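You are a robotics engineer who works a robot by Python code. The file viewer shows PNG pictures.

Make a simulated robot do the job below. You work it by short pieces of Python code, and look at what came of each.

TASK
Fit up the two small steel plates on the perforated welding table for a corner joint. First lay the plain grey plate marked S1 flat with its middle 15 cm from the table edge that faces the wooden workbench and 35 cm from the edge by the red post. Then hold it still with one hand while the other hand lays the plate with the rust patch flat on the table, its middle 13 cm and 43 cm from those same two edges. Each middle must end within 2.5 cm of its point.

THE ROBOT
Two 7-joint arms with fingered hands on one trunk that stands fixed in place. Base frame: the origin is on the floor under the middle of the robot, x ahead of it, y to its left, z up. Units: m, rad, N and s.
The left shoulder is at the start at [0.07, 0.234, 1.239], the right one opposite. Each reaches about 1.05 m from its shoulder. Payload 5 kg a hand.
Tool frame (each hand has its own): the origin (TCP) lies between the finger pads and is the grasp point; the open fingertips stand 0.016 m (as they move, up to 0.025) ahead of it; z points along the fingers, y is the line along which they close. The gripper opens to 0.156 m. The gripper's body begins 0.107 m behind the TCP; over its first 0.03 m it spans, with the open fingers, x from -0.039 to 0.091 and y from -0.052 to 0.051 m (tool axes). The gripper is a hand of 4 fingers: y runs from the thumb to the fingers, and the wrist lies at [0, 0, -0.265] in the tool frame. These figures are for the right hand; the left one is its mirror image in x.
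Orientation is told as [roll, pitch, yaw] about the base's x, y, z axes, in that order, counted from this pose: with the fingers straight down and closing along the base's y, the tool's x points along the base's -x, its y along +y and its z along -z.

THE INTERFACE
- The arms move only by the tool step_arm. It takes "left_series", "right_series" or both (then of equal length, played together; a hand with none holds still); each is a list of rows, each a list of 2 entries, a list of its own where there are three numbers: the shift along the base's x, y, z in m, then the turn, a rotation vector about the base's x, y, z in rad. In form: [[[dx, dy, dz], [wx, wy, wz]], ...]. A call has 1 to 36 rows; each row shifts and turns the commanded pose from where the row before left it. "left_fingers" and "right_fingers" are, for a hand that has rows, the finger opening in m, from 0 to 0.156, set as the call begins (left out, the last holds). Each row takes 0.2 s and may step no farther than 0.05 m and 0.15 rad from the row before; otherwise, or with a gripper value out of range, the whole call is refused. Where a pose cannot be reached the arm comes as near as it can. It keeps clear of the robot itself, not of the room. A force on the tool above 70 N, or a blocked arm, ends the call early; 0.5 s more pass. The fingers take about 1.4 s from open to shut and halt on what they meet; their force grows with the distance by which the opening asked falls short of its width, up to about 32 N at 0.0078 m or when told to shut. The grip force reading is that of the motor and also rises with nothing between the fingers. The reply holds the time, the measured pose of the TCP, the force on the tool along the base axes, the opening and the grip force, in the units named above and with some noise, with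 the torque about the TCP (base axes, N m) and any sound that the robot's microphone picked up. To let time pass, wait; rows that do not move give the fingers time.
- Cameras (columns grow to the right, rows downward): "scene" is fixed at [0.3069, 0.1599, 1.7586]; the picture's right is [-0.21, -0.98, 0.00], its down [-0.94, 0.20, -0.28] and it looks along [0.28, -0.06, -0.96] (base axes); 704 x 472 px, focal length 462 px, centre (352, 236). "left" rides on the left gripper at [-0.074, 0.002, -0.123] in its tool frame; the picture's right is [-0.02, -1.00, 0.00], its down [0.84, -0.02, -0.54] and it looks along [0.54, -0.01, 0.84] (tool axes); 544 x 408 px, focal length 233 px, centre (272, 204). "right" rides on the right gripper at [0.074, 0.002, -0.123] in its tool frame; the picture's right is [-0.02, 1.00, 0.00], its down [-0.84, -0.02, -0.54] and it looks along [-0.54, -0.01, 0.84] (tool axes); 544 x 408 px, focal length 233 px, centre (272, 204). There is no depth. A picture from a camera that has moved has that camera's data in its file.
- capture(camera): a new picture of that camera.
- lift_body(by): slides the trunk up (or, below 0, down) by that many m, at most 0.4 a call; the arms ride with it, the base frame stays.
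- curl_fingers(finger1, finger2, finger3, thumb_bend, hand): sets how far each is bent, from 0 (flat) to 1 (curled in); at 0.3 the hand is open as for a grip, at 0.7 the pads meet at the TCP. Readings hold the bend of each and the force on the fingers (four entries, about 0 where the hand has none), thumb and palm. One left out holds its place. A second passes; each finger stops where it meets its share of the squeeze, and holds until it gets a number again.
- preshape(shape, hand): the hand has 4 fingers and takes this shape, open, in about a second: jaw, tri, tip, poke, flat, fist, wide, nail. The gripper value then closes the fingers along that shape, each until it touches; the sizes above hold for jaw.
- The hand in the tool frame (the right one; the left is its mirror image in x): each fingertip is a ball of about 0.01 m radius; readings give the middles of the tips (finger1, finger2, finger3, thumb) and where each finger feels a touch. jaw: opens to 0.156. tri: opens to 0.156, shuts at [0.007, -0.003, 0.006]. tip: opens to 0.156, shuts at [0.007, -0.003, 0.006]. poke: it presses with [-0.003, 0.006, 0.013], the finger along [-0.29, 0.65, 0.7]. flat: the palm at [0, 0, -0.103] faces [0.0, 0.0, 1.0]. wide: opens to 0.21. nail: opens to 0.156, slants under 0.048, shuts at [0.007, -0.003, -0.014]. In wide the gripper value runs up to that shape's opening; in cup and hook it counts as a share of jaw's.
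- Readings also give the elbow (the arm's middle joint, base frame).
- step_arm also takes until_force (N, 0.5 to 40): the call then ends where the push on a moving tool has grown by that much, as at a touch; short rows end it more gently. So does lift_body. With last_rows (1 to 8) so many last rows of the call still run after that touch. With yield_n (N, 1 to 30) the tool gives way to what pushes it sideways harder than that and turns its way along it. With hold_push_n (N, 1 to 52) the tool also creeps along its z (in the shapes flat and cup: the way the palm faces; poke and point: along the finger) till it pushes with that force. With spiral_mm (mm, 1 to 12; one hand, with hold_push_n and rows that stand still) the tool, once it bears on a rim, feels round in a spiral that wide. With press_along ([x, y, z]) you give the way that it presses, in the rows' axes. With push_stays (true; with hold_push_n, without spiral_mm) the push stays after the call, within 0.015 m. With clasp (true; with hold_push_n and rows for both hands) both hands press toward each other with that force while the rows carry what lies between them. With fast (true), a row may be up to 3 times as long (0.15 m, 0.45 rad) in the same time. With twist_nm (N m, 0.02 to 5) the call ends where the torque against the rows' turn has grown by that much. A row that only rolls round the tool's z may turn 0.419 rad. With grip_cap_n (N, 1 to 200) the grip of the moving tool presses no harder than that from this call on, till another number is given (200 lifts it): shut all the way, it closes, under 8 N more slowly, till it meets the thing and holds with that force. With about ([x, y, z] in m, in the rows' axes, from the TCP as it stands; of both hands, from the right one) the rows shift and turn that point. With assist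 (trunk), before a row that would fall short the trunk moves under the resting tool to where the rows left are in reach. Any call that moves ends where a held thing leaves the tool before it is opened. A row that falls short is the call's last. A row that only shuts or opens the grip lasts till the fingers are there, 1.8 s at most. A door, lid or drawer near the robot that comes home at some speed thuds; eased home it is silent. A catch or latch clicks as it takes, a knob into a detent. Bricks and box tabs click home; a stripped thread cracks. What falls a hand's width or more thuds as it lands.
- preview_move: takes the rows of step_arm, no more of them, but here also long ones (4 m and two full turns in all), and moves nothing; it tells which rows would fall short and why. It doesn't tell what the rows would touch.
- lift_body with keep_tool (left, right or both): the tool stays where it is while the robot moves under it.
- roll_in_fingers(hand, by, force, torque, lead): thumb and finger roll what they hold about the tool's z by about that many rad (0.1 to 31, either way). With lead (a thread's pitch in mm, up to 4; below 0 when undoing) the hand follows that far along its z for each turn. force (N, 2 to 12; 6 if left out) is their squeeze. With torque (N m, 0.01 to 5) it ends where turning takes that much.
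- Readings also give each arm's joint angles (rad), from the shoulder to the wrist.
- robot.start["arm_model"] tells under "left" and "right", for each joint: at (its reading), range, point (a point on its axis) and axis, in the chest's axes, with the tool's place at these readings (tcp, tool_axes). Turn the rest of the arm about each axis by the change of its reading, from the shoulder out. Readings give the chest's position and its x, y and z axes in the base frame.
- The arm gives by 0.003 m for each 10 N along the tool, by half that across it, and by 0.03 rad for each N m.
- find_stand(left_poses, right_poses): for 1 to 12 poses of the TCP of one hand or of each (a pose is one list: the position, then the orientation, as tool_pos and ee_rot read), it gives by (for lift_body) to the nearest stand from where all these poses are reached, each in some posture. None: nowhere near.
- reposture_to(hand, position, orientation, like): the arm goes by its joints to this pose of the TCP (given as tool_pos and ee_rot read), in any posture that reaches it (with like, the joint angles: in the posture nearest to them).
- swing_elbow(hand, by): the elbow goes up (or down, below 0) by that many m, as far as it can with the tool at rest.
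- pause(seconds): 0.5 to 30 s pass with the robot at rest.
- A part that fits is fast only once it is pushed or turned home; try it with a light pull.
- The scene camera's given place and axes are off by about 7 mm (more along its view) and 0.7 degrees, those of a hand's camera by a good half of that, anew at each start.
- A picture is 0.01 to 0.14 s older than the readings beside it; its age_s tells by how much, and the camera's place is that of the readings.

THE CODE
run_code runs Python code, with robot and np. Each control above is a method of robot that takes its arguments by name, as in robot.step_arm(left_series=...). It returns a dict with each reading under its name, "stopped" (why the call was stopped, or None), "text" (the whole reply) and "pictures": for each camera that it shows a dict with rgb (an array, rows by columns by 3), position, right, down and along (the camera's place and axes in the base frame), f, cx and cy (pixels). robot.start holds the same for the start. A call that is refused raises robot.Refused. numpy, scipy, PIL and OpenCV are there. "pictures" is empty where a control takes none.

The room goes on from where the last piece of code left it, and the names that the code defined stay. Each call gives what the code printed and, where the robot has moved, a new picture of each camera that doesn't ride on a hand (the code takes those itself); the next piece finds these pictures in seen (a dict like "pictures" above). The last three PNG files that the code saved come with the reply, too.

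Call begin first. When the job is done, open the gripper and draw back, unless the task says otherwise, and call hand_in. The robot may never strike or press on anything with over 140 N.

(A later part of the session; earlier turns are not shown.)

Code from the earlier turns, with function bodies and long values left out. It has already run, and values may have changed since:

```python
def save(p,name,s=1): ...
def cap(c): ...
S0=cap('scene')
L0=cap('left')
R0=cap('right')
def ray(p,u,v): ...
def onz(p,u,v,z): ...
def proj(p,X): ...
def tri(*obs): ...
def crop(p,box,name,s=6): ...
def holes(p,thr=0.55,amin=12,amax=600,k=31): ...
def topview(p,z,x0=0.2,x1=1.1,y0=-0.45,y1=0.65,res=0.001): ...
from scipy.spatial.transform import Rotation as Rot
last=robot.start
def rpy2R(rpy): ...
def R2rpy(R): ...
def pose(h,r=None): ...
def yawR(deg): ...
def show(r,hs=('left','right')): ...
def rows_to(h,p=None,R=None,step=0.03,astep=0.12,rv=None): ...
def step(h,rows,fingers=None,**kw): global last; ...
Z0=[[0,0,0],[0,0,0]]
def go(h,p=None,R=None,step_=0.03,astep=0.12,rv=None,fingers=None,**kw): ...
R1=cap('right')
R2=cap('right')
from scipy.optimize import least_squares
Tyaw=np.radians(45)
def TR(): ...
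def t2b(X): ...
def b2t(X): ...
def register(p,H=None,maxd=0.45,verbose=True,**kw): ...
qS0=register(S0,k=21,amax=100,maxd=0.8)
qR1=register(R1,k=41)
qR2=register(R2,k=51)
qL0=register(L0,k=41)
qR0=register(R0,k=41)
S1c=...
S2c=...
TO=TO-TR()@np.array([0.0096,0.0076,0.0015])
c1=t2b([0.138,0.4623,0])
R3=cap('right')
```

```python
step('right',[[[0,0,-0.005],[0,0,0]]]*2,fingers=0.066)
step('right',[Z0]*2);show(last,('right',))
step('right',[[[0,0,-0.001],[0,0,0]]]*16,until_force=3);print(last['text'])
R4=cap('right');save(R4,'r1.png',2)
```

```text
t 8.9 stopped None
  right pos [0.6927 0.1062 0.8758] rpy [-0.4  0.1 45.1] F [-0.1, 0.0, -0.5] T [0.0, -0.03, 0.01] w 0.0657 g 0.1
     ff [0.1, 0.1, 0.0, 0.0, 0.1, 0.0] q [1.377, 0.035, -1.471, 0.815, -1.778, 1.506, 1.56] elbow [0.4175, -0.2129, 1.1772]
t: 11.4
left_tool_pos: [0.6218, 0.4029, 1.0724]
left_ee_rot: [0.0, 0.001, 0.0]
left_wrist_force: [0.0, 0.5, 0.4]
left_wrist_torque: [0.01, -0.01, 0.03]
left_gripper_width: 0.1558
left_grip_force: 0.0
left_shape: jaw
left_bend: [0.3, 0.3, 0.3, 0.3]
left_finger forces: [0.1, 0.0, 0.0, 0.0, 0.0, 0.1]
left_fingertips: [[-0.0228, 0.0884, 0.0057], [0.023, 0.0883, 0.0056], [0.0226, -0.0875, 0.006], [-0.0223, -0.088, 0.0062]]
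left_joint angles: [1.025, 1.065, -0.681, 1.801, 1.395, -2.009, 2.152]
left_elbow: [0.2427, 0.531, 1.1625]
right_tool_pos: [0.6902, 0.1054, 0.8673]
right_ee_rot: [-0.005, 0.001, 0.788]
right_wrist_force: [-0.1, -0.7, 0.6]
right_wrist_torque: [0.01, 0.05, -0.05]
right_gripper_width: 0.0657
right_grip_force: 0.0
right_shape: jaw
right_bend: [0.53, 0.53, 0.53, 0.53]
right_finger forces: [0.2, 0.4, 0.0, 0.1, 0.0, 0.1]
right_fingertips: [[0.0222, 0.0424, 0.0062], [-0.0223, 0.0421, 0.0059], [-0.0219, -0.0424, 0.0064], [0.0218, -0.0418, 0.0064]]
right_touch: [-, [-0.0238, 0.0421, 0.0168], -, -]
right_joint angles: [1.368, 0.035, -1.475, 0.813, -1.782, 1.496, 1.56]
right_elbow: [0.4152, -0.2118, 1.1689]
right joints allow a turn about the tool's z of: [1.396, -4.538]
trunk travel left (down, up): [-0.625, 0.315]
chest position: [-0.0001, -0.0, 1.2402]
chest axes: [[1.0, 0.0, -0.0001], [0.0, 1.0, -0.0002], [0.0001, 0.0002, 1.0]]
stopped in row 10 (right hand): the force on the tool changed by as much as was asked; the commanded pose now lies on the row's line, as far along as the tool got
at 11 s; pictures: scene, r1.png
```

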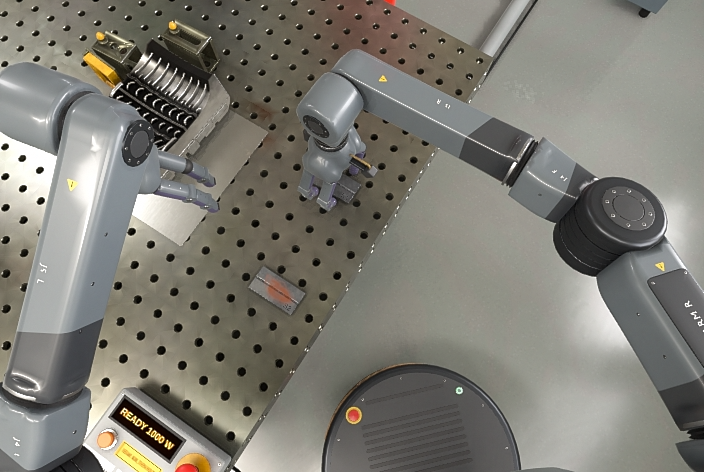

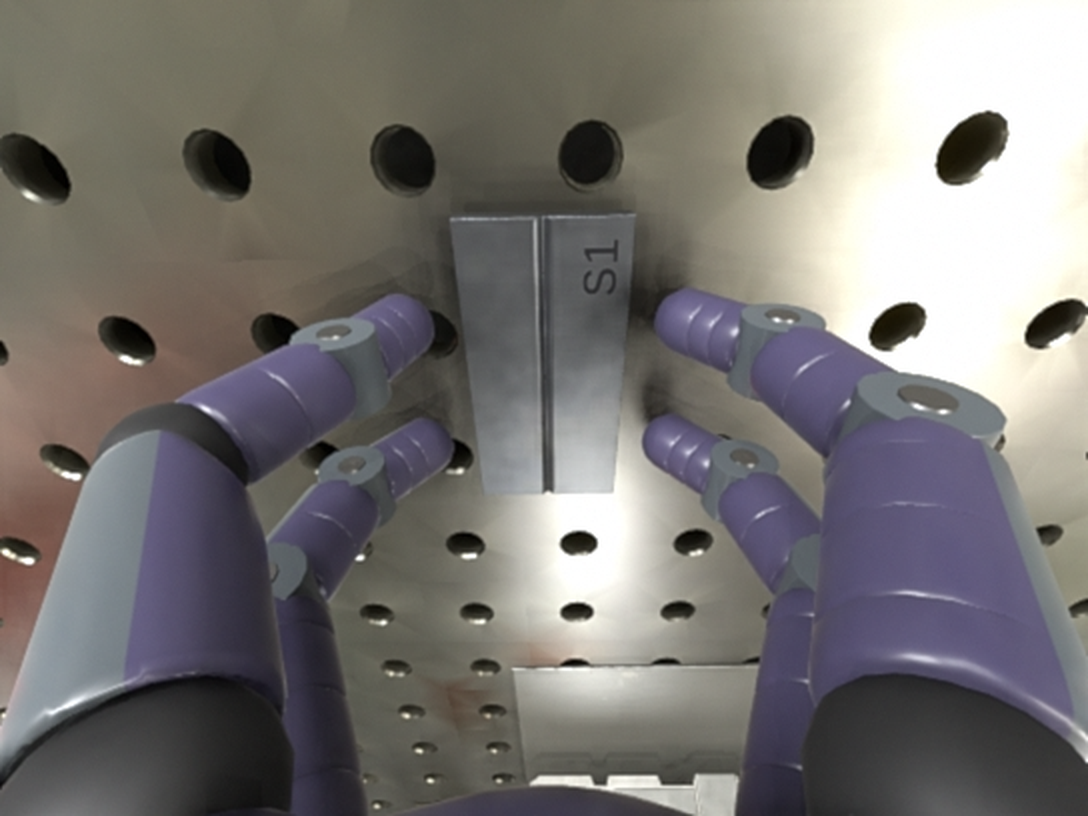

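```python
step('right',[Z0]*3,hold_push_n=2);show(last,('right',))
step('right',[Z0]*8,fingers=0.0,grip_cap_n=16,hold_push_n=2)
def rtext(h): print('\n'.join(l for l in last['text'].split('\n') if not l.startswith(('left' if h=='right' else 'right','chest','trunk'))))
rtext('right')
R5=cap('right');save(R5,'r1.png',2)
```

```text
t 12.3 stopped None
  right pos [0.6903 0.1055 0.8676] rpy [-0.1  0.1 45.2] F [0.0, -0.5, 2.8] T [0.05, 0.01, 0.03] w 0.0657 g 0.1
     ff [0.0, 2.3, 0.1, 0.0, 0.0, 0.0] q [1.368, 0.035, -1.475, 0.813, -1.78, 1.494, 1.559] elbow [0.4152, -0.2118, 1.1689]
t: 14.9
right_tool_pos: [0.6907, 0.1071, 0.8695]
right_ee_rot: [-0.005, 0.002, 0.789]
right_wrist_force: [-0.9, 0.1, 2.7]
right_mean force: [-0.18, 0.18, 2.4]
right_wrist_torque: [-0.01, 0.0, -0.05]
right_gripper_width: 0.0442
right_grip_force: 5.0
right_shape: jaw
right_bend: [0.59, 0.59, 0.59, 0.59]
right_finger forces: [3.5, 3.0, 3.4, 0.0, 3.2, 0.0]
right_fingertips: [[0.0219, 0.0299, 0.0059], [-0.0225, 0.0312, 0.0061], [-0.0221, -0.0313, 0.0059], [0.0216, -0.0311, 0.0058]]
right_touch: [[0.022, 0.0256, 0.0101], [-0.0215, 0.0249, 0.0107], [-0.0224, -0.0256, 0.0108], [0.0214, -0.025, 0.0105]]
right_joint angles: [1.37, 0.035, -1.477, 0.815, -1.782, 1.497, 1.562]
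right_elbow: [0.4151, -0.2122, 1.1725]
right joints allow a turn about the tool's z of: [1.396, -4.538]
at 15 s; pictures: scene, r1.png
```

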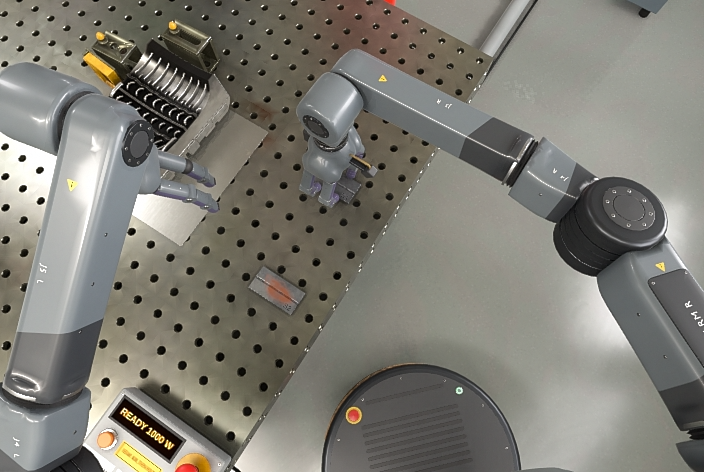

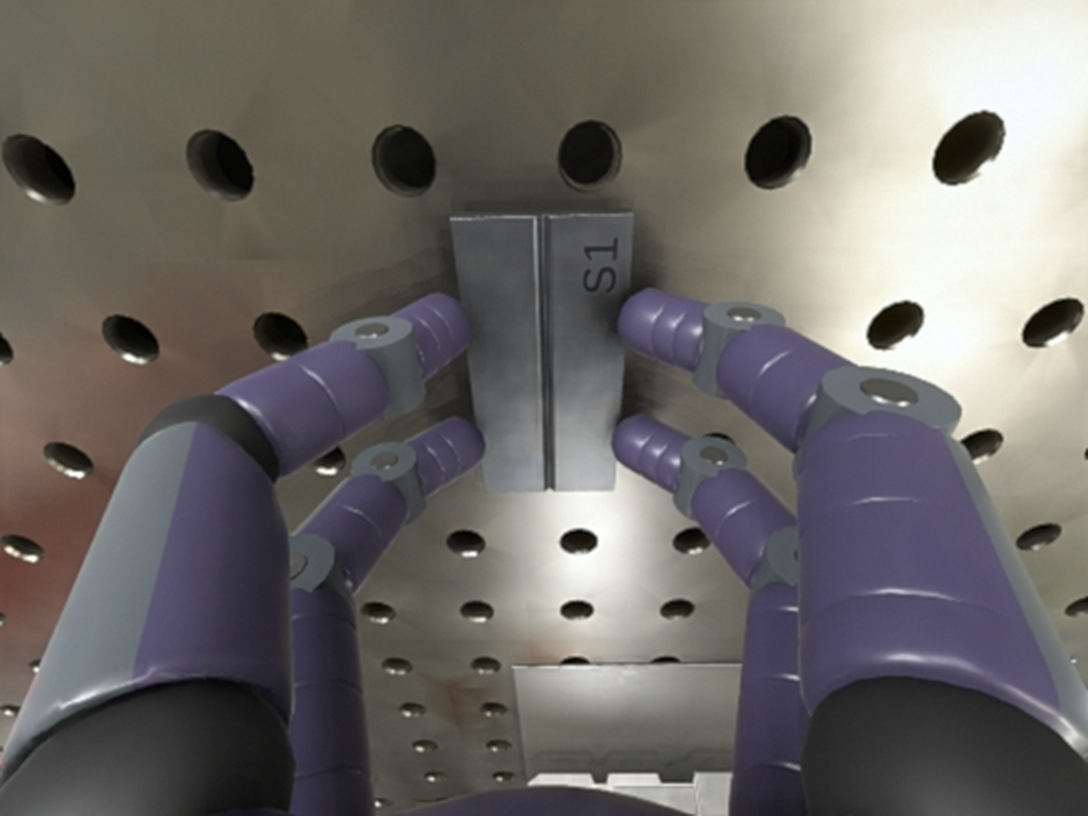

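```python
step('right',[Z0]*4,fingers=0.057);show(last,('right',))
step('right',[[[0,0,-0.0007],[0,0,0]]]*8,until_force=4);show(last,('right',))
step('right',[Z0]*4,hold_push_n=5);rtext('right')
step('right',[Z0]*8,fingers=0.0,grip_cap_n=16);rtext('right')
R5=cap('right');save(R5,'r1.png',2)
```

```text
t 16.5 stopped None
  right pos [0.6903 0.1076 0.8674] rpy [-0.3  0.1 45.2] F [0.4, -0.8, 0.1] T [0.0, -0.02, 0.04] w 0.0575 g 0.1
     ff [0.0, 0.1, 0.1, 0.0, 0.1, 0.1] q [1.368, 0.033, -1.477, 0.815, -1.782, 1.496, 1.56] elbow [0.4151, -0.2122, 1.1725]
t 17.9 stopped stopped in row 4 (right hand): the force on the tool changed by as much as was asked; the commanded pose now lies on the row's line, as far along as the tool got
  right pos [0.6921 0.1072 0.867 ] rpy [-0.1  0.1 45.2] F [0.9, -0.2, 1.2] T [0.0, 0.07, 0.01] w 0.0567 g 0.1
     ff [2.0, 0.1, 0.1, 0.0, 0.1, 0.1] q [1.368, 0.031, -1.475, 0.806, -1.78, 1.496, 1.557] elbow [0.4157, -0.2104, 1.1685]
t: 18.9
right_tool_pos: [0.692, 0.1073, 0.8665]
right_ee_rot: [0.0, 0.001, 0.789]
right_wrist_force: [-0.3, -1.1, 5.2]
right_mean force: [0.07, -0.46, 3.54]
right_wrist_torque: [0.09, 0.12, 0.03]
right_gripper_width: 0.0568
right_grip_force: 0.0
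right_shape: jaw
right_bend: [0.56, 0.55, 0.55, 0.56]
right_finger forces: [2.4, 1.8, 0.3, 0.0, 0.0, 0.0]
right_fingertips: [[0.022, 0.0379, 0.0061], [-0.0217, 0.0376, 0.0063], [-0.0224, -0.0375, 0.0064], [0.0213, -0.0383, 0.0067]]
right_touch: [[0.0216, 0.0366, 0.0176], [-0.0231, 0.0383, 0.0163], -, -]
right_joint angles: [1.367, 0.031, -1.475, 0.805, -1.78, 1.496, 1.553]
right_elbow: [0.4157, -0.2104, 1.1685]
right joints allow a turn about the tool's z of: [1.396, -4.538]
t: 21.1
right_tool_pos: [0.6915, 0.1081, 0.8666]
right_ee_rot: [-0.003, -0.001, 0.789]
right_wrist_force: [0.0, 1.3, 4.5]
right_mean force: [-0.02, 0.43, 4.46]
right_wrist_torque: [-0.03, 0.04, 0.01]
right_gripper_width: 0.046
right_grip_force: 4.9
right_shape: jaw
right_bend: [0.59, 0.59, 0.59, 0.58]
right_finger forces: [5.3, 4.1, 3.7, 0.0, 4.4, 0.0]
right_fingertips: [[0.022, 0.0319, 0.0059], [-0.0222, 0.0327, 0.0062], [-0.0218, -0.032, 0.0058], [0.0226, -0.0324, 0.006]]
right_touch: [[0.022, 0.0248, 0.011], [-0.022, 0.0241, 0.0096], [-0.0224, -0.0253, 0.0087], [0.0223, -0.025, 0.0087]]
right_joint angles: [1.368, 0.031, -1.477, 0.808, -1.782, 1.494, 1.559]
right_elbow: [0.4157, -0.2104, 1.1685]
right joints allow a turn about the tool's z of: [1.396, -4.538]
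at 21 s; pictures: scene, r1.png
```

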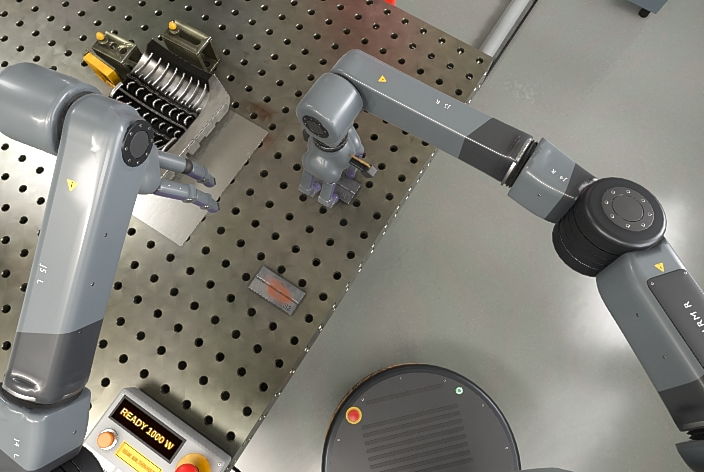

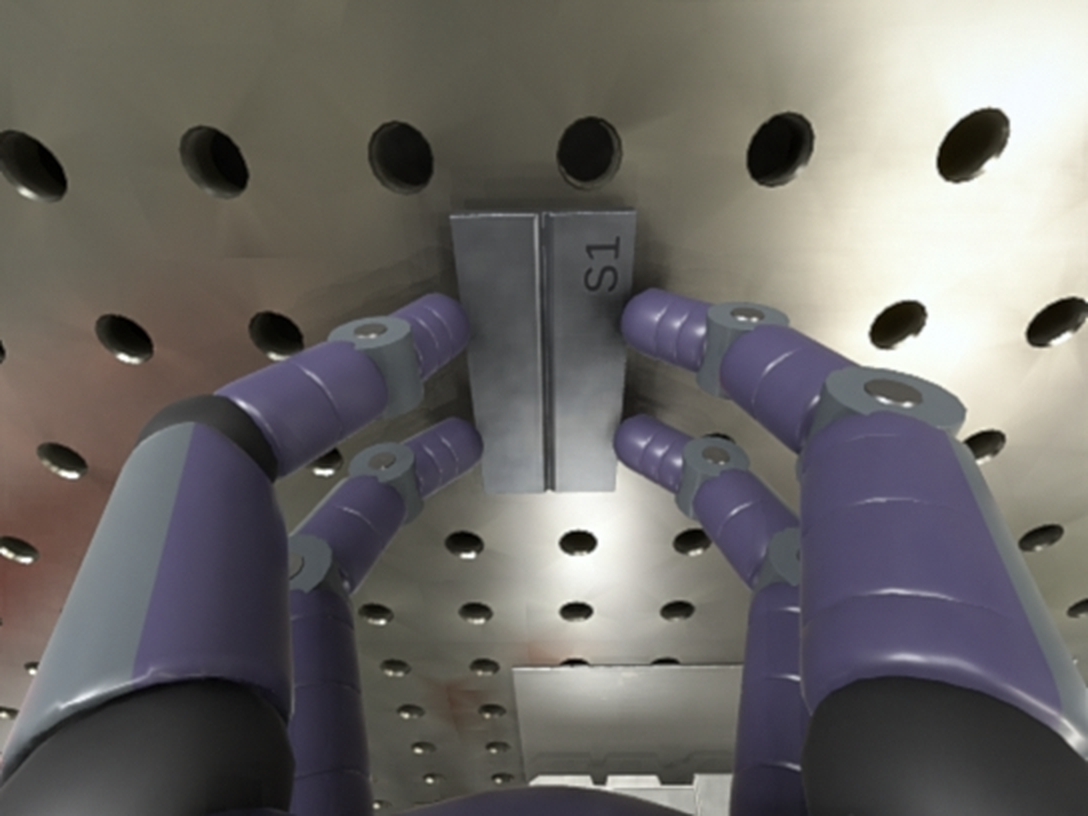

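```python
step('right',[[[0,0,0.001],[0,0,0]]]*5+[Z0]*4);rtext('right')
R6=cap('right');save(R6,'r1.png',2)
```

```text
t: 23.4
right_tool_pos: [0.6922, 0.1076, 0.872]
right_ee_rot: [-0.005, -0.002, 0.787]
right_wrist_force: [-2.1, 0.6, 5.0]
right_mean force: [-1.65, 0.86, 5.44]
right_wrist_torque: [0.11, -0.02, -0.01]
right_gripper_width: 0.0371
right_grip_force: 13.8
right_shape: jaw
right_bend: [0.62, 0.62, 0.62, 0.61]
right_finger forces: [9.3, 9.0, 11.1, 0.0, 5.5, 0.0]
right_fingertips: [[0.0223, 0.0264, 0.0044], [-0.0215, 0.0259, 0.005], [-0.022, -0.0268, 0.0046], [0.0223, -0.0232, 0.0048]]
right_touch: [[0.0224, 0.0255, 0.0144], [-0.0213, 0.0251, 0.0163], [-0.023, -0.0253, 0.0155], [0.0223, -0.0253, 0.015]]
right_joint angles: [1.374, 0.035, -1.473, 0.815, -1.778, 1.499, 1.562]
right_elbow: [0.4122, -0.2135, 1.1741]
right joints allow a turn about the tool's z of: [1.396, -4.538]
at 23 s; pictures: scene, r1.png
```

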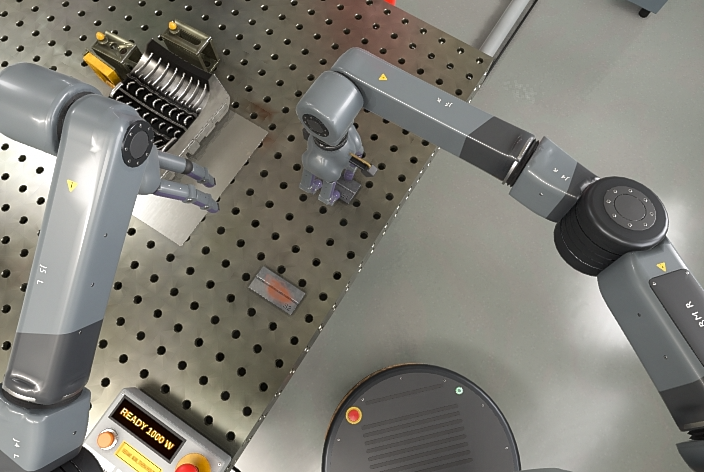

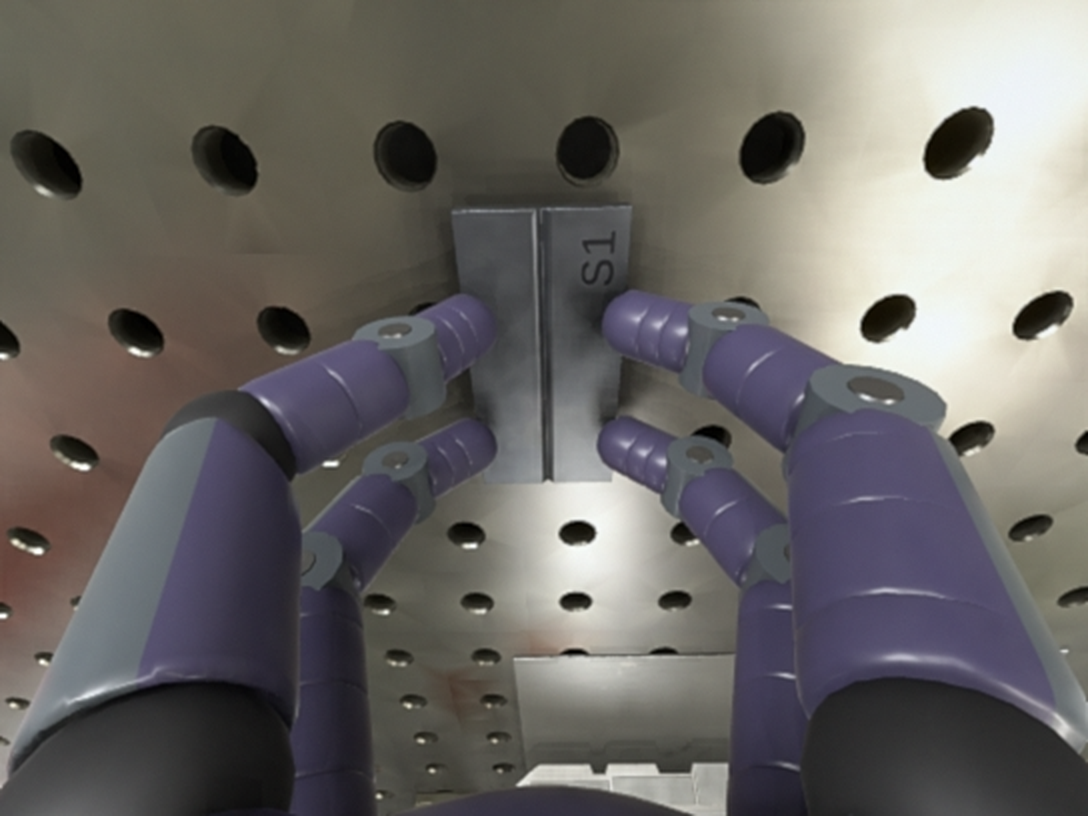

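```python
step('right',[[[0,0,0.002],[0,0,0]]]*2+[Z0]*3,fingers=0.07)
go('right',[c1[0],c1[1],0.92],yawR(45),step_=0.015)
last=robot.preshape(shape='nail',hand='right');rtext('right')
for w in (0.07,0.06,0.054,0.048,0.04):
    step('right',[Z0]*6,fingers=w);print(w,last['right_gripper_width'],last['right_fingertips'],last['right_bend'])
    if w in (0.06,0.048): save(cap('right'),'n%d.png'%(w*1000),2)
```

```text
t 25.7 stopped None
  right pos [0.692  0.1076 0.9216] rpy [-0.3  0.1 44.6] F [0.1, -0.5, -0.3] T [-0.01, 0.02, 0.03] w 0.0707 g 0.1
     ff [0.0, 0.0, 0.0, 0.0, 0.1, 0.0] q [1.433, 0.051, -1.449, 0.855, -1.754, 1.566, 1.587] elbow [0.4189, -0.2166, 1.1975]
t: 26.6
right_tool_pos: [0.692, 0.1078, 0.9213]
right_ee_rot: [-0.005, 0.002, 0.779]
right_wrist_force: [-0.8, -0.4, 0.3]
right_wrist_torque: [0.03, -0.01, 0.0]
right_gripper_width: 0.1484
right_grip_force: 0.0
right_shape: nail
right_bend: [0.3, 0.3, 0.31, 0.32]
right_finger forces: [0.1, 0.0, 0.1, 0.0, 0.1, 0.0]
right_fingertips: [[0.0219, 0.0871, 0.006], [-0.0217, 0.0869, 0.0064], [-0.0217, -0.0856, 0.0071], [0.0224, -0.0878, 0.0065]]
right_joint angles: [1.433, 0.051, -1.45, 0.853, -1.754, 1.566, 1.587]
right_elbow: [0.4223, -0.2195, 1.195]
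0.07 0.0703 [[0.0219, 0.0442, 0.0054], [-0.0224, 0.045, 0.0045], [-0.022, -0.0436, 0.0042], [0.0217, -0.0446, 0.0047]] [0.53, 0.52, 0.52, 0.5]
0.06 0.0597 [[0.0221, 0.0401, -0.0035], [-0.022, 0.0386, -0.0049], [-0.0218, -0.0388, -0.0042], [0.0217, -0.0397, -0.0043]] [0.56, 0.57, 0.57, 0.4]
0.054 0.0539 [[0.0214, 0.0368, -0.0088], [-0.0217, 0.0363, -0.0095], [-0.0224, -0.0364, -0.0091], [0.0217, -0.0367, -0.0096]] [0.59, 0.59, 0.59, 0.4]
0.048 0.0481 [[0.0217, 0.033, -0.0145], [-0.0221, 0.0344, -0.0132], [-0.0216, -0.0344, -0.0142], [0.0217, -0.0342, -0.0148]] [0.62, 0.62, 0.62, 0.43]
0.04 0.0399 [[0.0218, 0.0308, -0.0147], [-0.0216, 0.0303, -0.014], [-0.0223, -0.0306, -0.0144], [0.0223, -0.0303, -0.0139]] [0.65, 0.65, 0.65, 0.48]
at 37 s; pictures: scene, n60.png, n48.png
```

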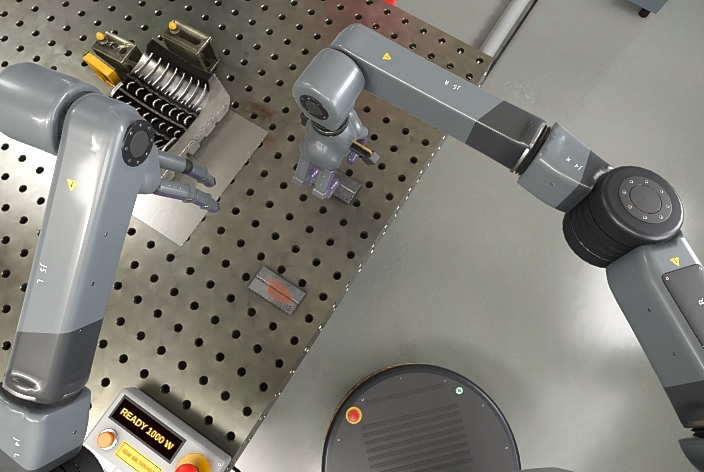

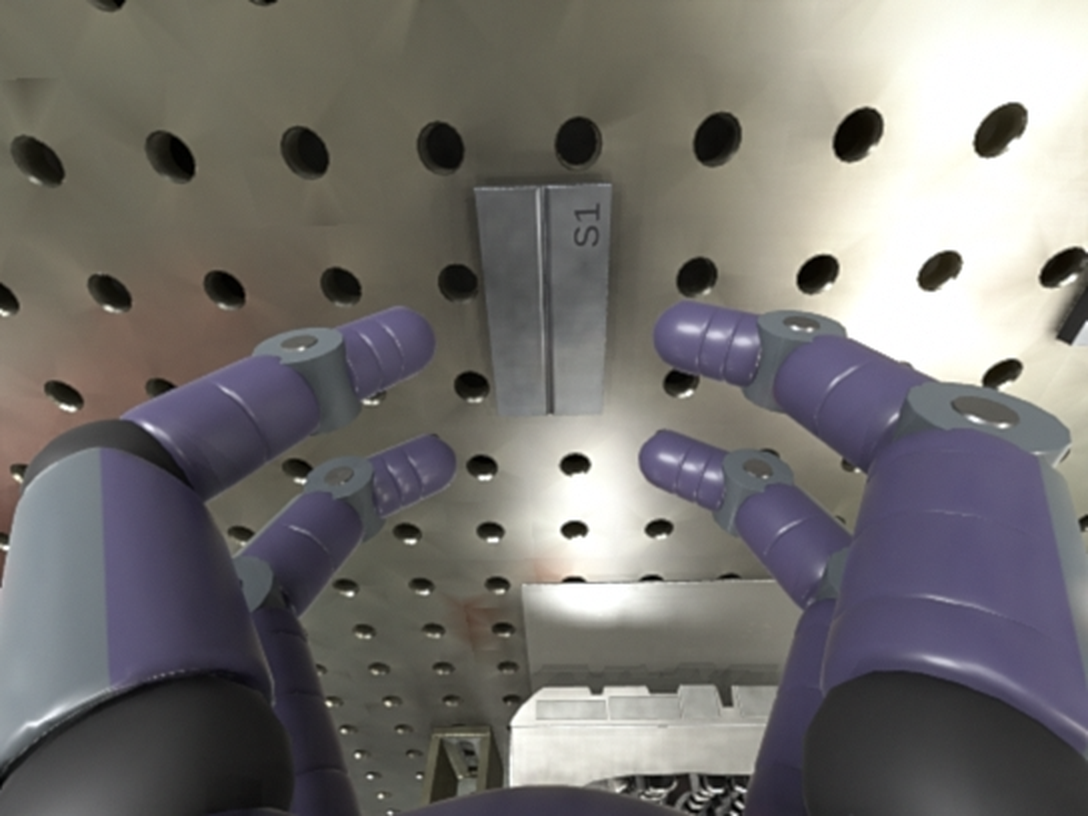

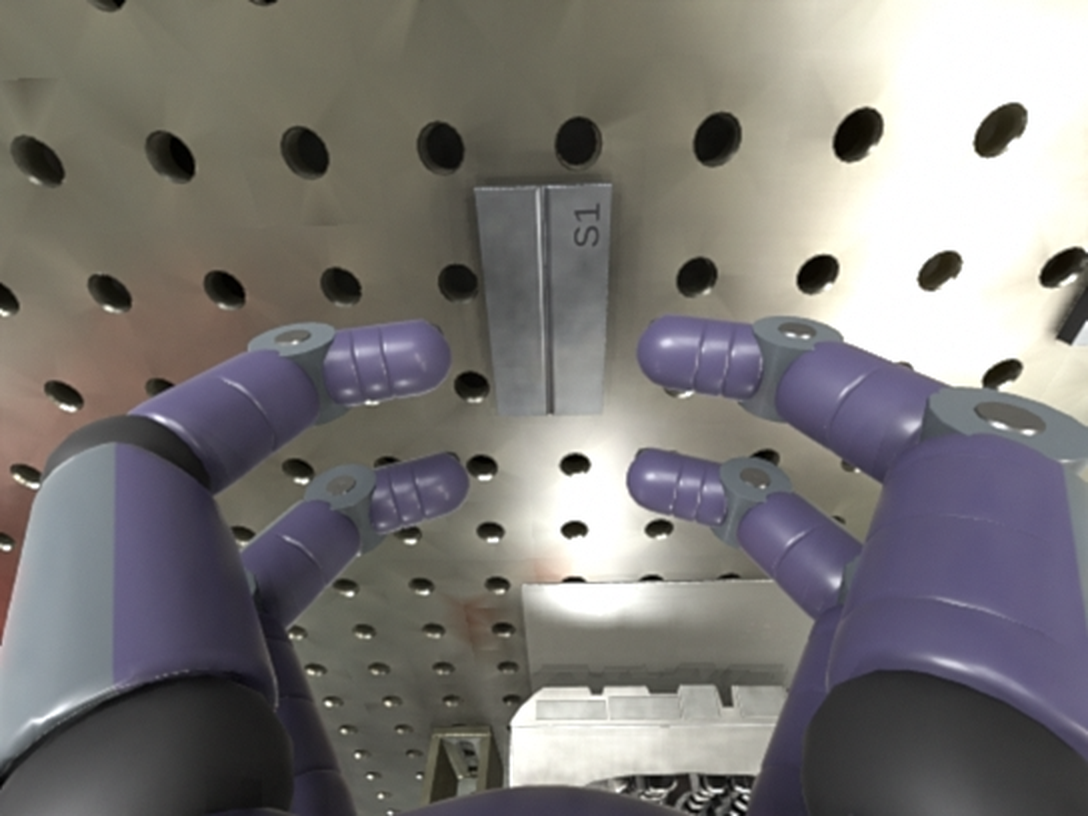

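```python
step('right',[Z0]*5,fingers=0.054)
go('right',[c1[0],c1[1],0.872],yawR(45),step_=0.012)
go('right',[c1[0],c1[1],0.866],yawR(45),step_=0.006)
step('right',[Z0]*2);print(b2t(pose('right')[0]))
save(cap('right'),'r0.png',2)
step('right',[[[0,0,-0.001],[0,0,0]]]*20,until_force=3);rtext('right')
save(cap('right'),'r1.png',2)
```

```text
t 40.1 stopped None
  right pos [0.6883 0.106  0.8712] rpy [ 0.  -0.2 45.1] F [0.4, 0.9, -0.4] T [0.0, -0.02, 0.02] w 0.0519 g 0.1
     ff [0.1, 0.1, 0.0, 0.0, 0.0, 0.0] q [1.372, 0.051, -1.477, 0.841, -1.775, 1.497, 1.571] elbow [0.4142, -0.219, 1.1745]
t 40.7 stopped None
  right pos [0.6925 0.1065 0.8663] rpy [ 0.  -0.2 45.1] F [0.0, 0.3, -0.7] T [0.0, 0.04, 0.01] w 0.0519 g 0.2
     ff [0.1, 0.1, 0.0, 0.0, 0.0, 0.0] q [1.368, 0.033, -1.477, 0.806, -1.777, 1.489, 1.553] elbow [0.4156, -0.2139, 1.1708]
[0.1385 0.4612 0.0157]
t: 45.9
right_tool_pos: [0.6933, 0.1083, 0.8519]
right_ee_rot: [0.007, 0.001, 0.788]
right_wrist_force: [-0.6, -0.4, 2.1]
right_wrist_torque: [-0.06, -0.08, -0.01]
right_gripper_width: 0.0535
right_grip_force: 0.1
right_shape: nail
right_bend: [0.59, 0.59, 0.59, 0.4]
right_finger forces: [0.1, 0.0, 1.3, 0.0, 0.7, 0.1]
right_fingertips: [[0.0222, 0.0358, -0.0084], [-0.022, 0.036, -0.01], [-0.0217, -0.0357, -0.0088], [0.0214, -0.0361, -0.0093]]
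right_touch: [-, -, [-0.0211, -0.0324, 0.0012], [0.0262, -0.0319, 0.002]]
right_joint angles: [1.351, 0.021, -1.484, 0.78, -1.78, 1.471, 1.541]
right_elbow: [0.4139, -0.2085, 1.1655]
right joints allow a turn about the tool's z of: [1.396, -4.538]
stopped in row 19 (right hand): the force on the tool changed by as much as was asked; the commanded pose now lies on the row's line, as far along as the tool got
at 46 s; pictures: scene, r0.png, r1.png
```

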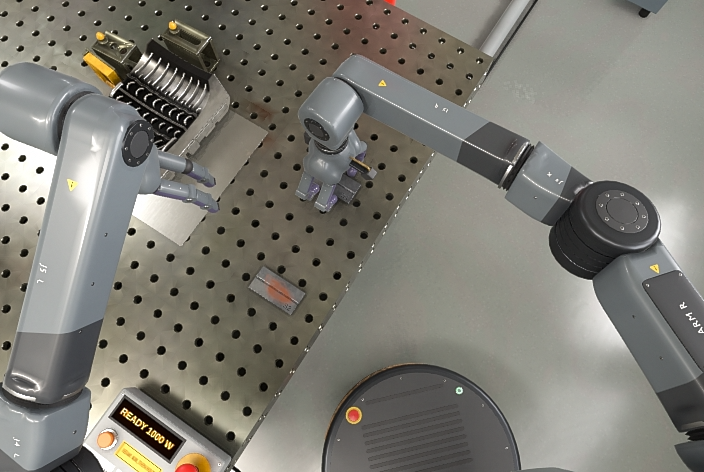

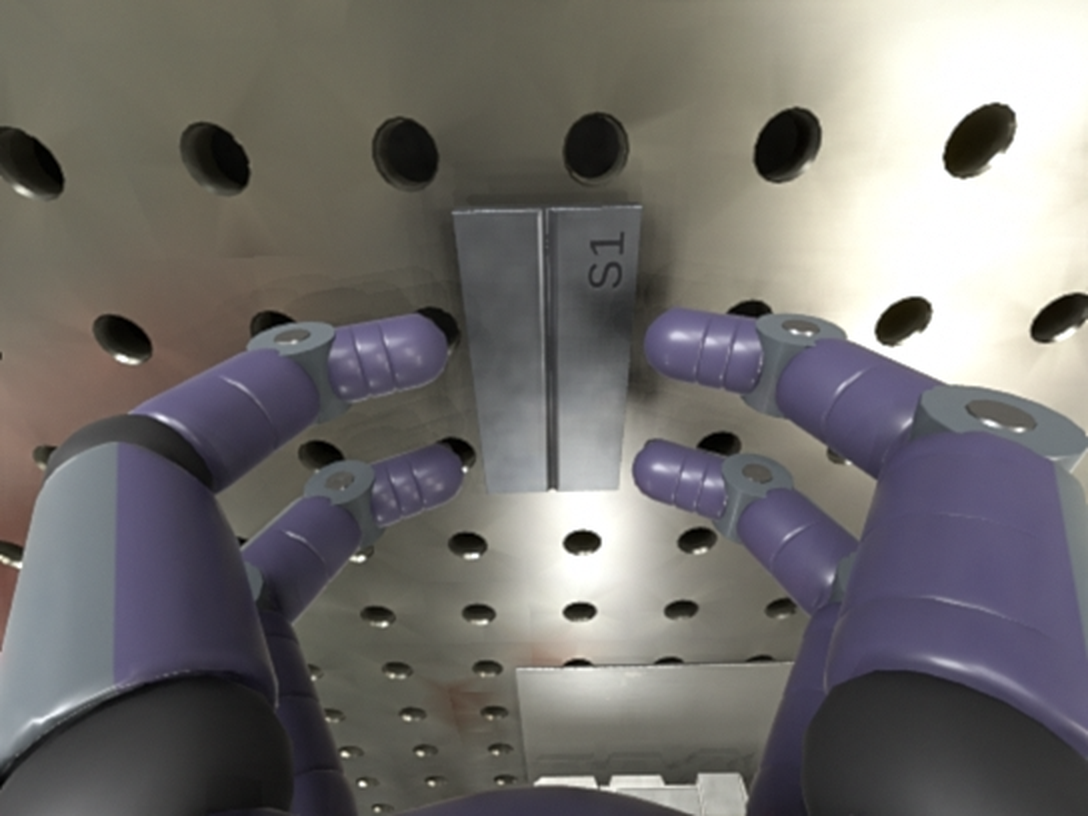

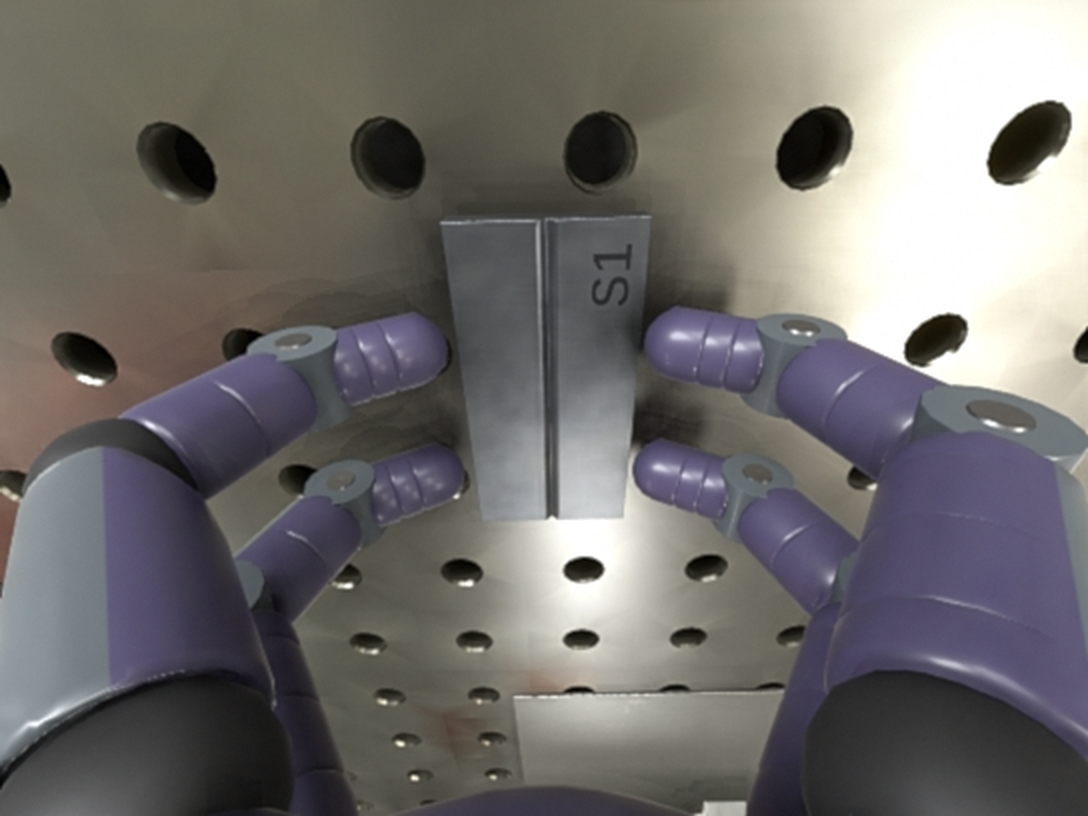

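```python
def brief(h):
    r=last;print(r['t'],r['stopped'],'pos',r[h+'_tool_pos'],'F',r.get(h+'_mean force',r[h+'_wrist_force']),'w',r[h+'_gripper_width'],'g',r[h+'_grip_force'],'ff',r[h+'_finger forces'],'\n    tips',r[h+'_fingertips'],'\n    touch',r.get(h+'_touch'))
step('right',[Z0]*3,hold_push_n=3);brief('right')
step('right',[Z0]*3,fingers=0.0505,grip_cap_n=8,hold_push_n=3);brief('right')
step('right',[Z0]*5,hold_push_n=3);brief('right')
step('right',[Z0]*3,fingers=0.047,hold_push_n=3);brief('right')
step('right',[Z0]*5,hold_push_n=3);brief('right')
save(cap('right'),'r1.png',2)
```

```text
46.7 None pos [0.6931, 0.1085, 0.8522] F [-0.4, 0.12, 2.64] w 0.0536 g 0.1 ff [0.1, 0.0, 1.1, 0.1, 1.7, 0.0] 
    tips [[0.0222, 0.0358, -0.0084], [-0.022, 0.036, -0.01], [-0.0221, -0.0372, -0.0076], [0.0214, -0.0361, -0.0093]] 
    touch [None, None, [-0.0205, -0.0329, 0.0024], [0.0264, -0.0333, 0.0017]]
48.0 None pos [0.6931, 0.1082, 0.8499] F [0.06, 0.78, 1.5] w 0.0518 g 7.7 ff [4.0, 4.1, 6.0, 0.1, 2.4, 0.0] 
    tips [[0.0218, 0.0319, -0.0112], [-0.0226, 0.0324, -0.0097], [-0.0222, -0.0319, -0.0104], [0.0229, -0.0324, -0.0096]] 
    touch [[0.0223, 0.0249, -0.0072], [-0.0219, 0.026, -0.0079], [-0.0219, -0.0248, -0.0061], [0.0221, -0.0251, -0.0089]]
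49.3 None pos [0.6931, 0.1079, 0.85] F [0.35, 1.17, 2.94] w 0.0516 g 5.8 ff [2.0, 2.3, 2.7, 0.1, 1.2, 0.0] 
    tips [[0.0222, 0.0333, -0.0097], [-0.0223, 0.0328, -0.0106], [-0.0223, -0.033, -0.01], [0.0229, -0.0324, -0.0096]] 
    touch [[0.0224, 0.0252, -0.0068], [-0.0219, 0.0255, -0.007], [-0.0221, -0.0251, -0.0063], [0.0222, -0.0253, -0.0085]]
50.1 None pos [0.693, 0.108, 0.8499] F [0.13, 1.2, 2.69] w 0.0511 g 8.1 ff [3.7, 3.8, 4.5, 0.0, 2.7, 0.0] 
    tips [[0.0221, 0.0313, -0.0107], [-0.0222, 0.0321, -0.0095], [-0.0226, -0.0321, -0.0104], [0.0229, -0.0324, -0.0096]] 
    touch [[0.022, 0.0253, -0.0086], [-0.0218, 0.025, -0.0069], [-0.0215, -0.025, -0.0065], [0.0217, -0.0253, -0.008]]
51.3 None pos [0.693, 0.108, 0.8499] F [-0.16, 1.28, 2.63] w 0.0511 g 8.4 ff [3.7, 4.0, 4.5, 0.2, 2.7, 0.0] 
    tips [[0.0221, 0.0313, -0.0107], [-0.0222, 0.0321, -0.0095], [-0.0226, -0.0321, -0.0104], [0.0229, -0.0324, -0.0096]] 
    touch [[0.0224, 0.0244, -0.008], [-0.0222, 0.025, -0.0075], [-0.0214, -0.0252, -0.0083], [0.0212, -0.0248, -0.0076]]
at 51 s; pictures: scene, r1.png
```

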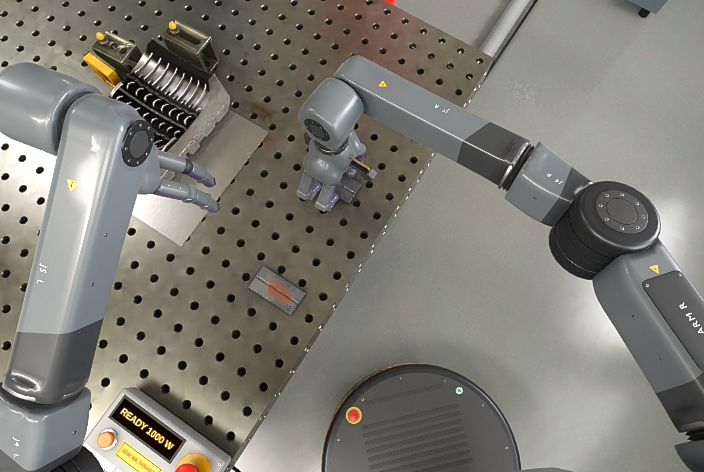

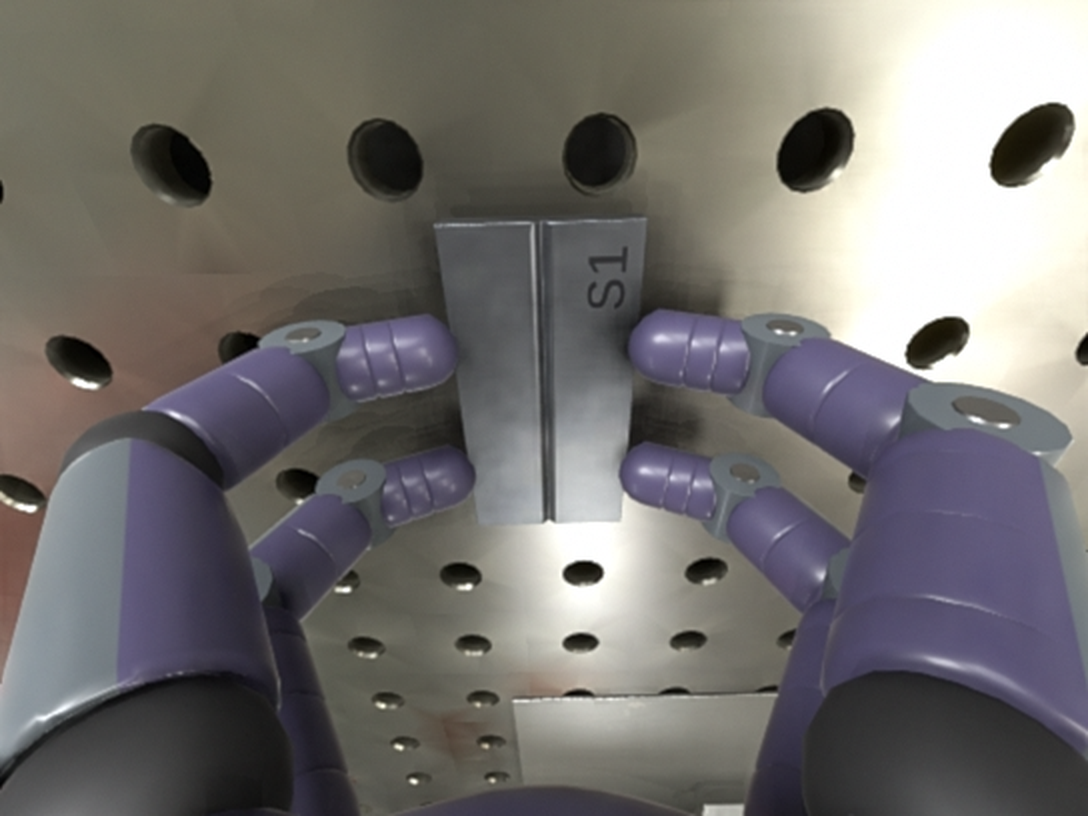

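```python
step('right',[[[0,0,0.0015],[0,0,0]]]*3+[Z0]*4);brief('right')
save(cap('right'),'r1.png',2)
```

```text
52.9 stopped in row 6 (right hand): the held thing left the tool; the commanded pose is now the measured one pos [0.6922, 0.1082, 0.8554] F [-0.47, 0.26, 2.42] w 0.0479 g 0.1 ff [0.0, 0.1, 0.0, 0.0, 0.1, 0.1] 
    tips [[0.0224, 0.0327, -0.0134], [-0.0219, 0.0335, -0.0135], [-0.0222, -0.0331, -0.0133], [0.022, -0.033, -0.0144]] 
    touch None
at 53 s; pictures: scene, r1.png
```

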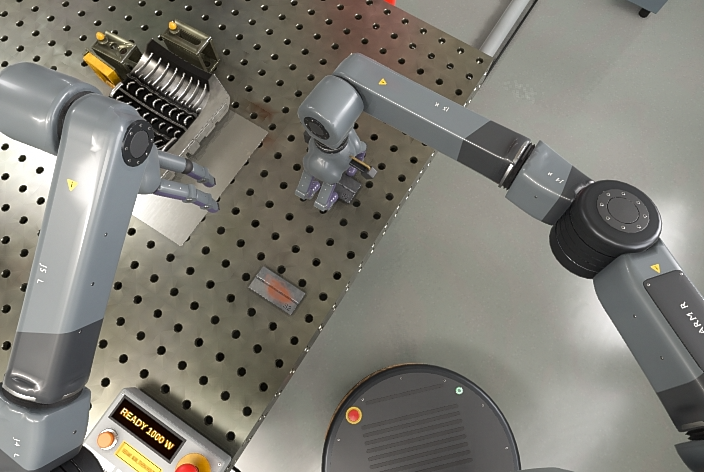

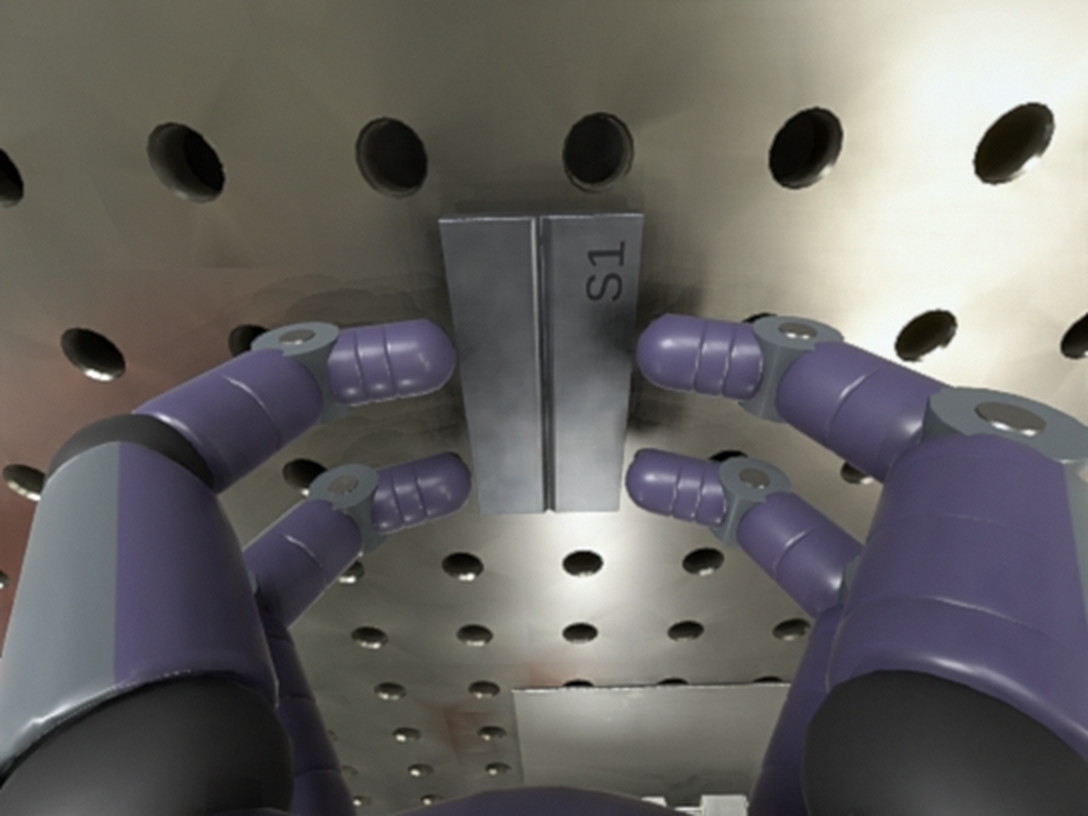

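```python
step('right',[[[0,0,-0.001],[0,0,0]]]*10,until_force=3);brief('right')
step('right',[Z0]*6,hold_push_n=5);brief('right')
step('right',[Z0]*8,fingers=0.0,grip_cap_n=15,hold_push_n=5);brief('right')
save(cap('right'),'r1.png',2)
```

```text
55.7 stopped in row 10 (right hand): the force on the tool changed by as much as was asked; the commanded pose now lies on the row's line, as far along as the tool got pos [0.6934, 0.1089, 0.8463] F [0.2, -1.0, 1.5] w 0.0479 g 0.1 ff [0.6, 0.8, 0.8, 0.0, 1.0, 0.0] 
    tips [[0.0224, 0.0327, -0.0134], [-0.0219, 0.0335, -0.0135], [-0.0222, -0.0331, -0.0133], [0.022, -0.033, -0.0144]] 
    touch [[0.0217, 0.0253, -0.011], [-0.0225, 0.0257, -0.0106], [-0.0216, -0.025, -0.011], [0.0213, -0.0257, -0.011]]
57.3 None pos [0.6913, 0.1069, 0.8457] F [0.14, -0.32, 3.92] w 0.0469 g 0.1 ff [1.2, 1.0, 3.2, 0.0, 1.3, 0.1] 
    tips [[0.0224, 0.0327, -0.0134], [-0.0219, 0.0335, -0.0135], [-0.0222, -0.0331, -0.0133], [0.022, -0.033, -0.0144]] 
    touch [[0.0219, 0.0247, -0.011], [-0.022, 0.025, -0.0118], [-0.0233, -0.0269, -0.0068], [0.0222, -0.0249, -0.012]]
59.3 None pos [0.6935, 0.108, 0.8457] F [-0.37, -0.55, 4.61] w 0.0449 g 15.0 ff [12.0, 11.6, 11.3, 0.0, 13.4, 0.1] 
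    tips [[0.0224, 0.0321, -0.0149], [-0.0217, 0.0316, -0.0154], [-0.0222, -0.031, -0.0154], [0.0223, -0.0318, -0.0139]] 
    touch [[0.0221, 0.0246, -0.0117], [-0.022, 0.0253, -0.0121], [-0.0221, -0.0249, -0.0129], [0.0223, -0.0252, -0.012]]
at 59 s; pictures: scene, r1.png
```

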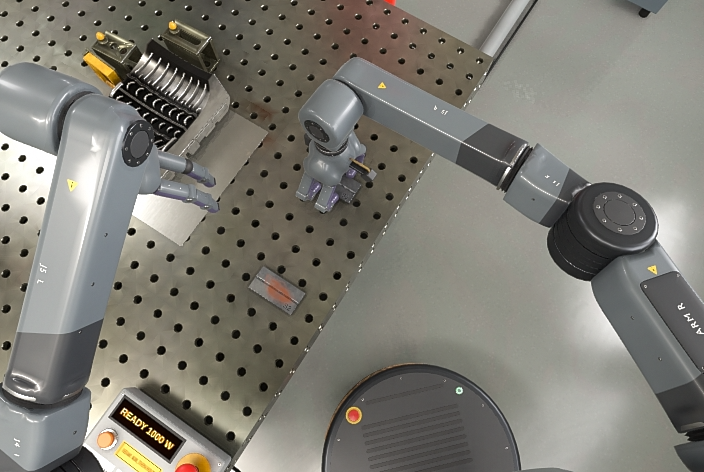

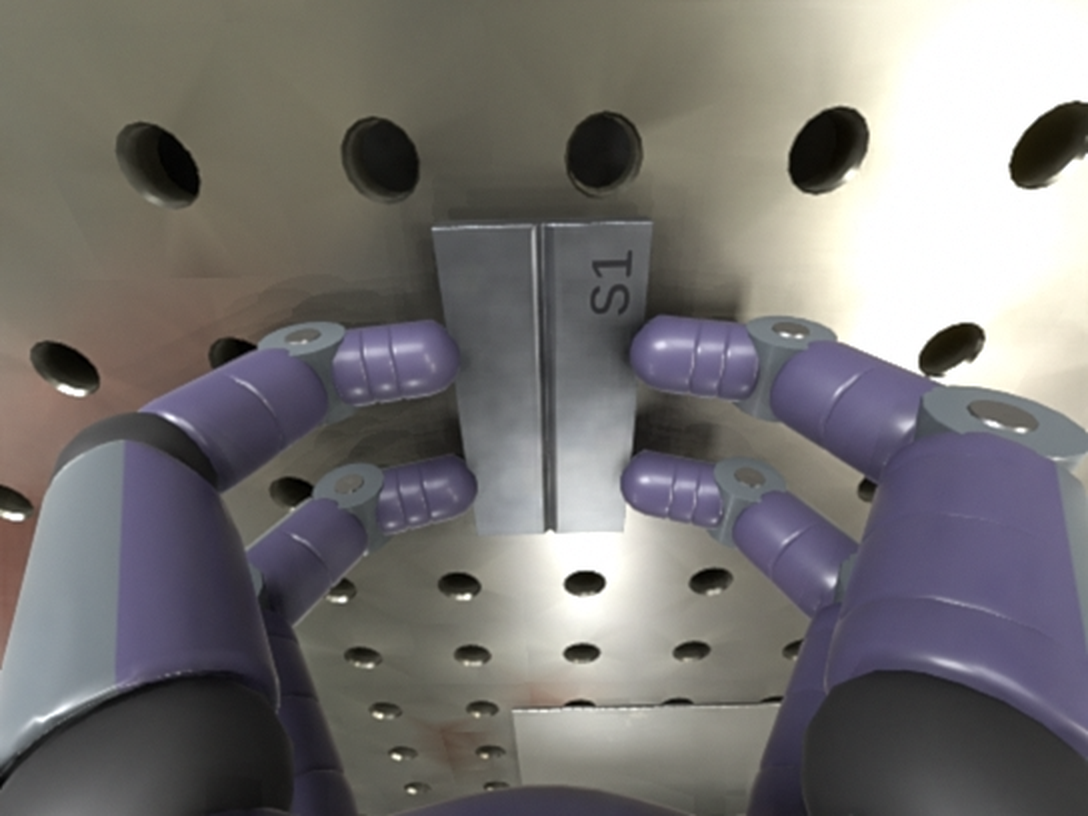

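```python
step('right',[[[0,0,0.002],[0,0,0]]]*3+[Z0]*4);brief('right')
save(cap('right'),'r1.png',2)
```

```text
60.8 None pos [0.6924, 0.1086, 0.8491] F [-0.04, -0.49, 0.89] w 0.0435 g 14.7 ff [11.4, 10.8, 10.7, 0.1, 11.2, 0.0] 
    tips [[0.0219, 0.031, -0.0149], [-0.0218, 0.0307, -0.0159], [-0.0222, -0.031, -0.0154], [0.0223, -0.0318, -0.0139]] 
    touch [[0.0226, 0.0257, -0.0057], [-0.0231, 0.0248, -0.0059], [-0.0225, -0.025, -0.0065], [0.0226, -0.0255, -0.0078]]
at 61 s; pictures: scene, r1.png
```

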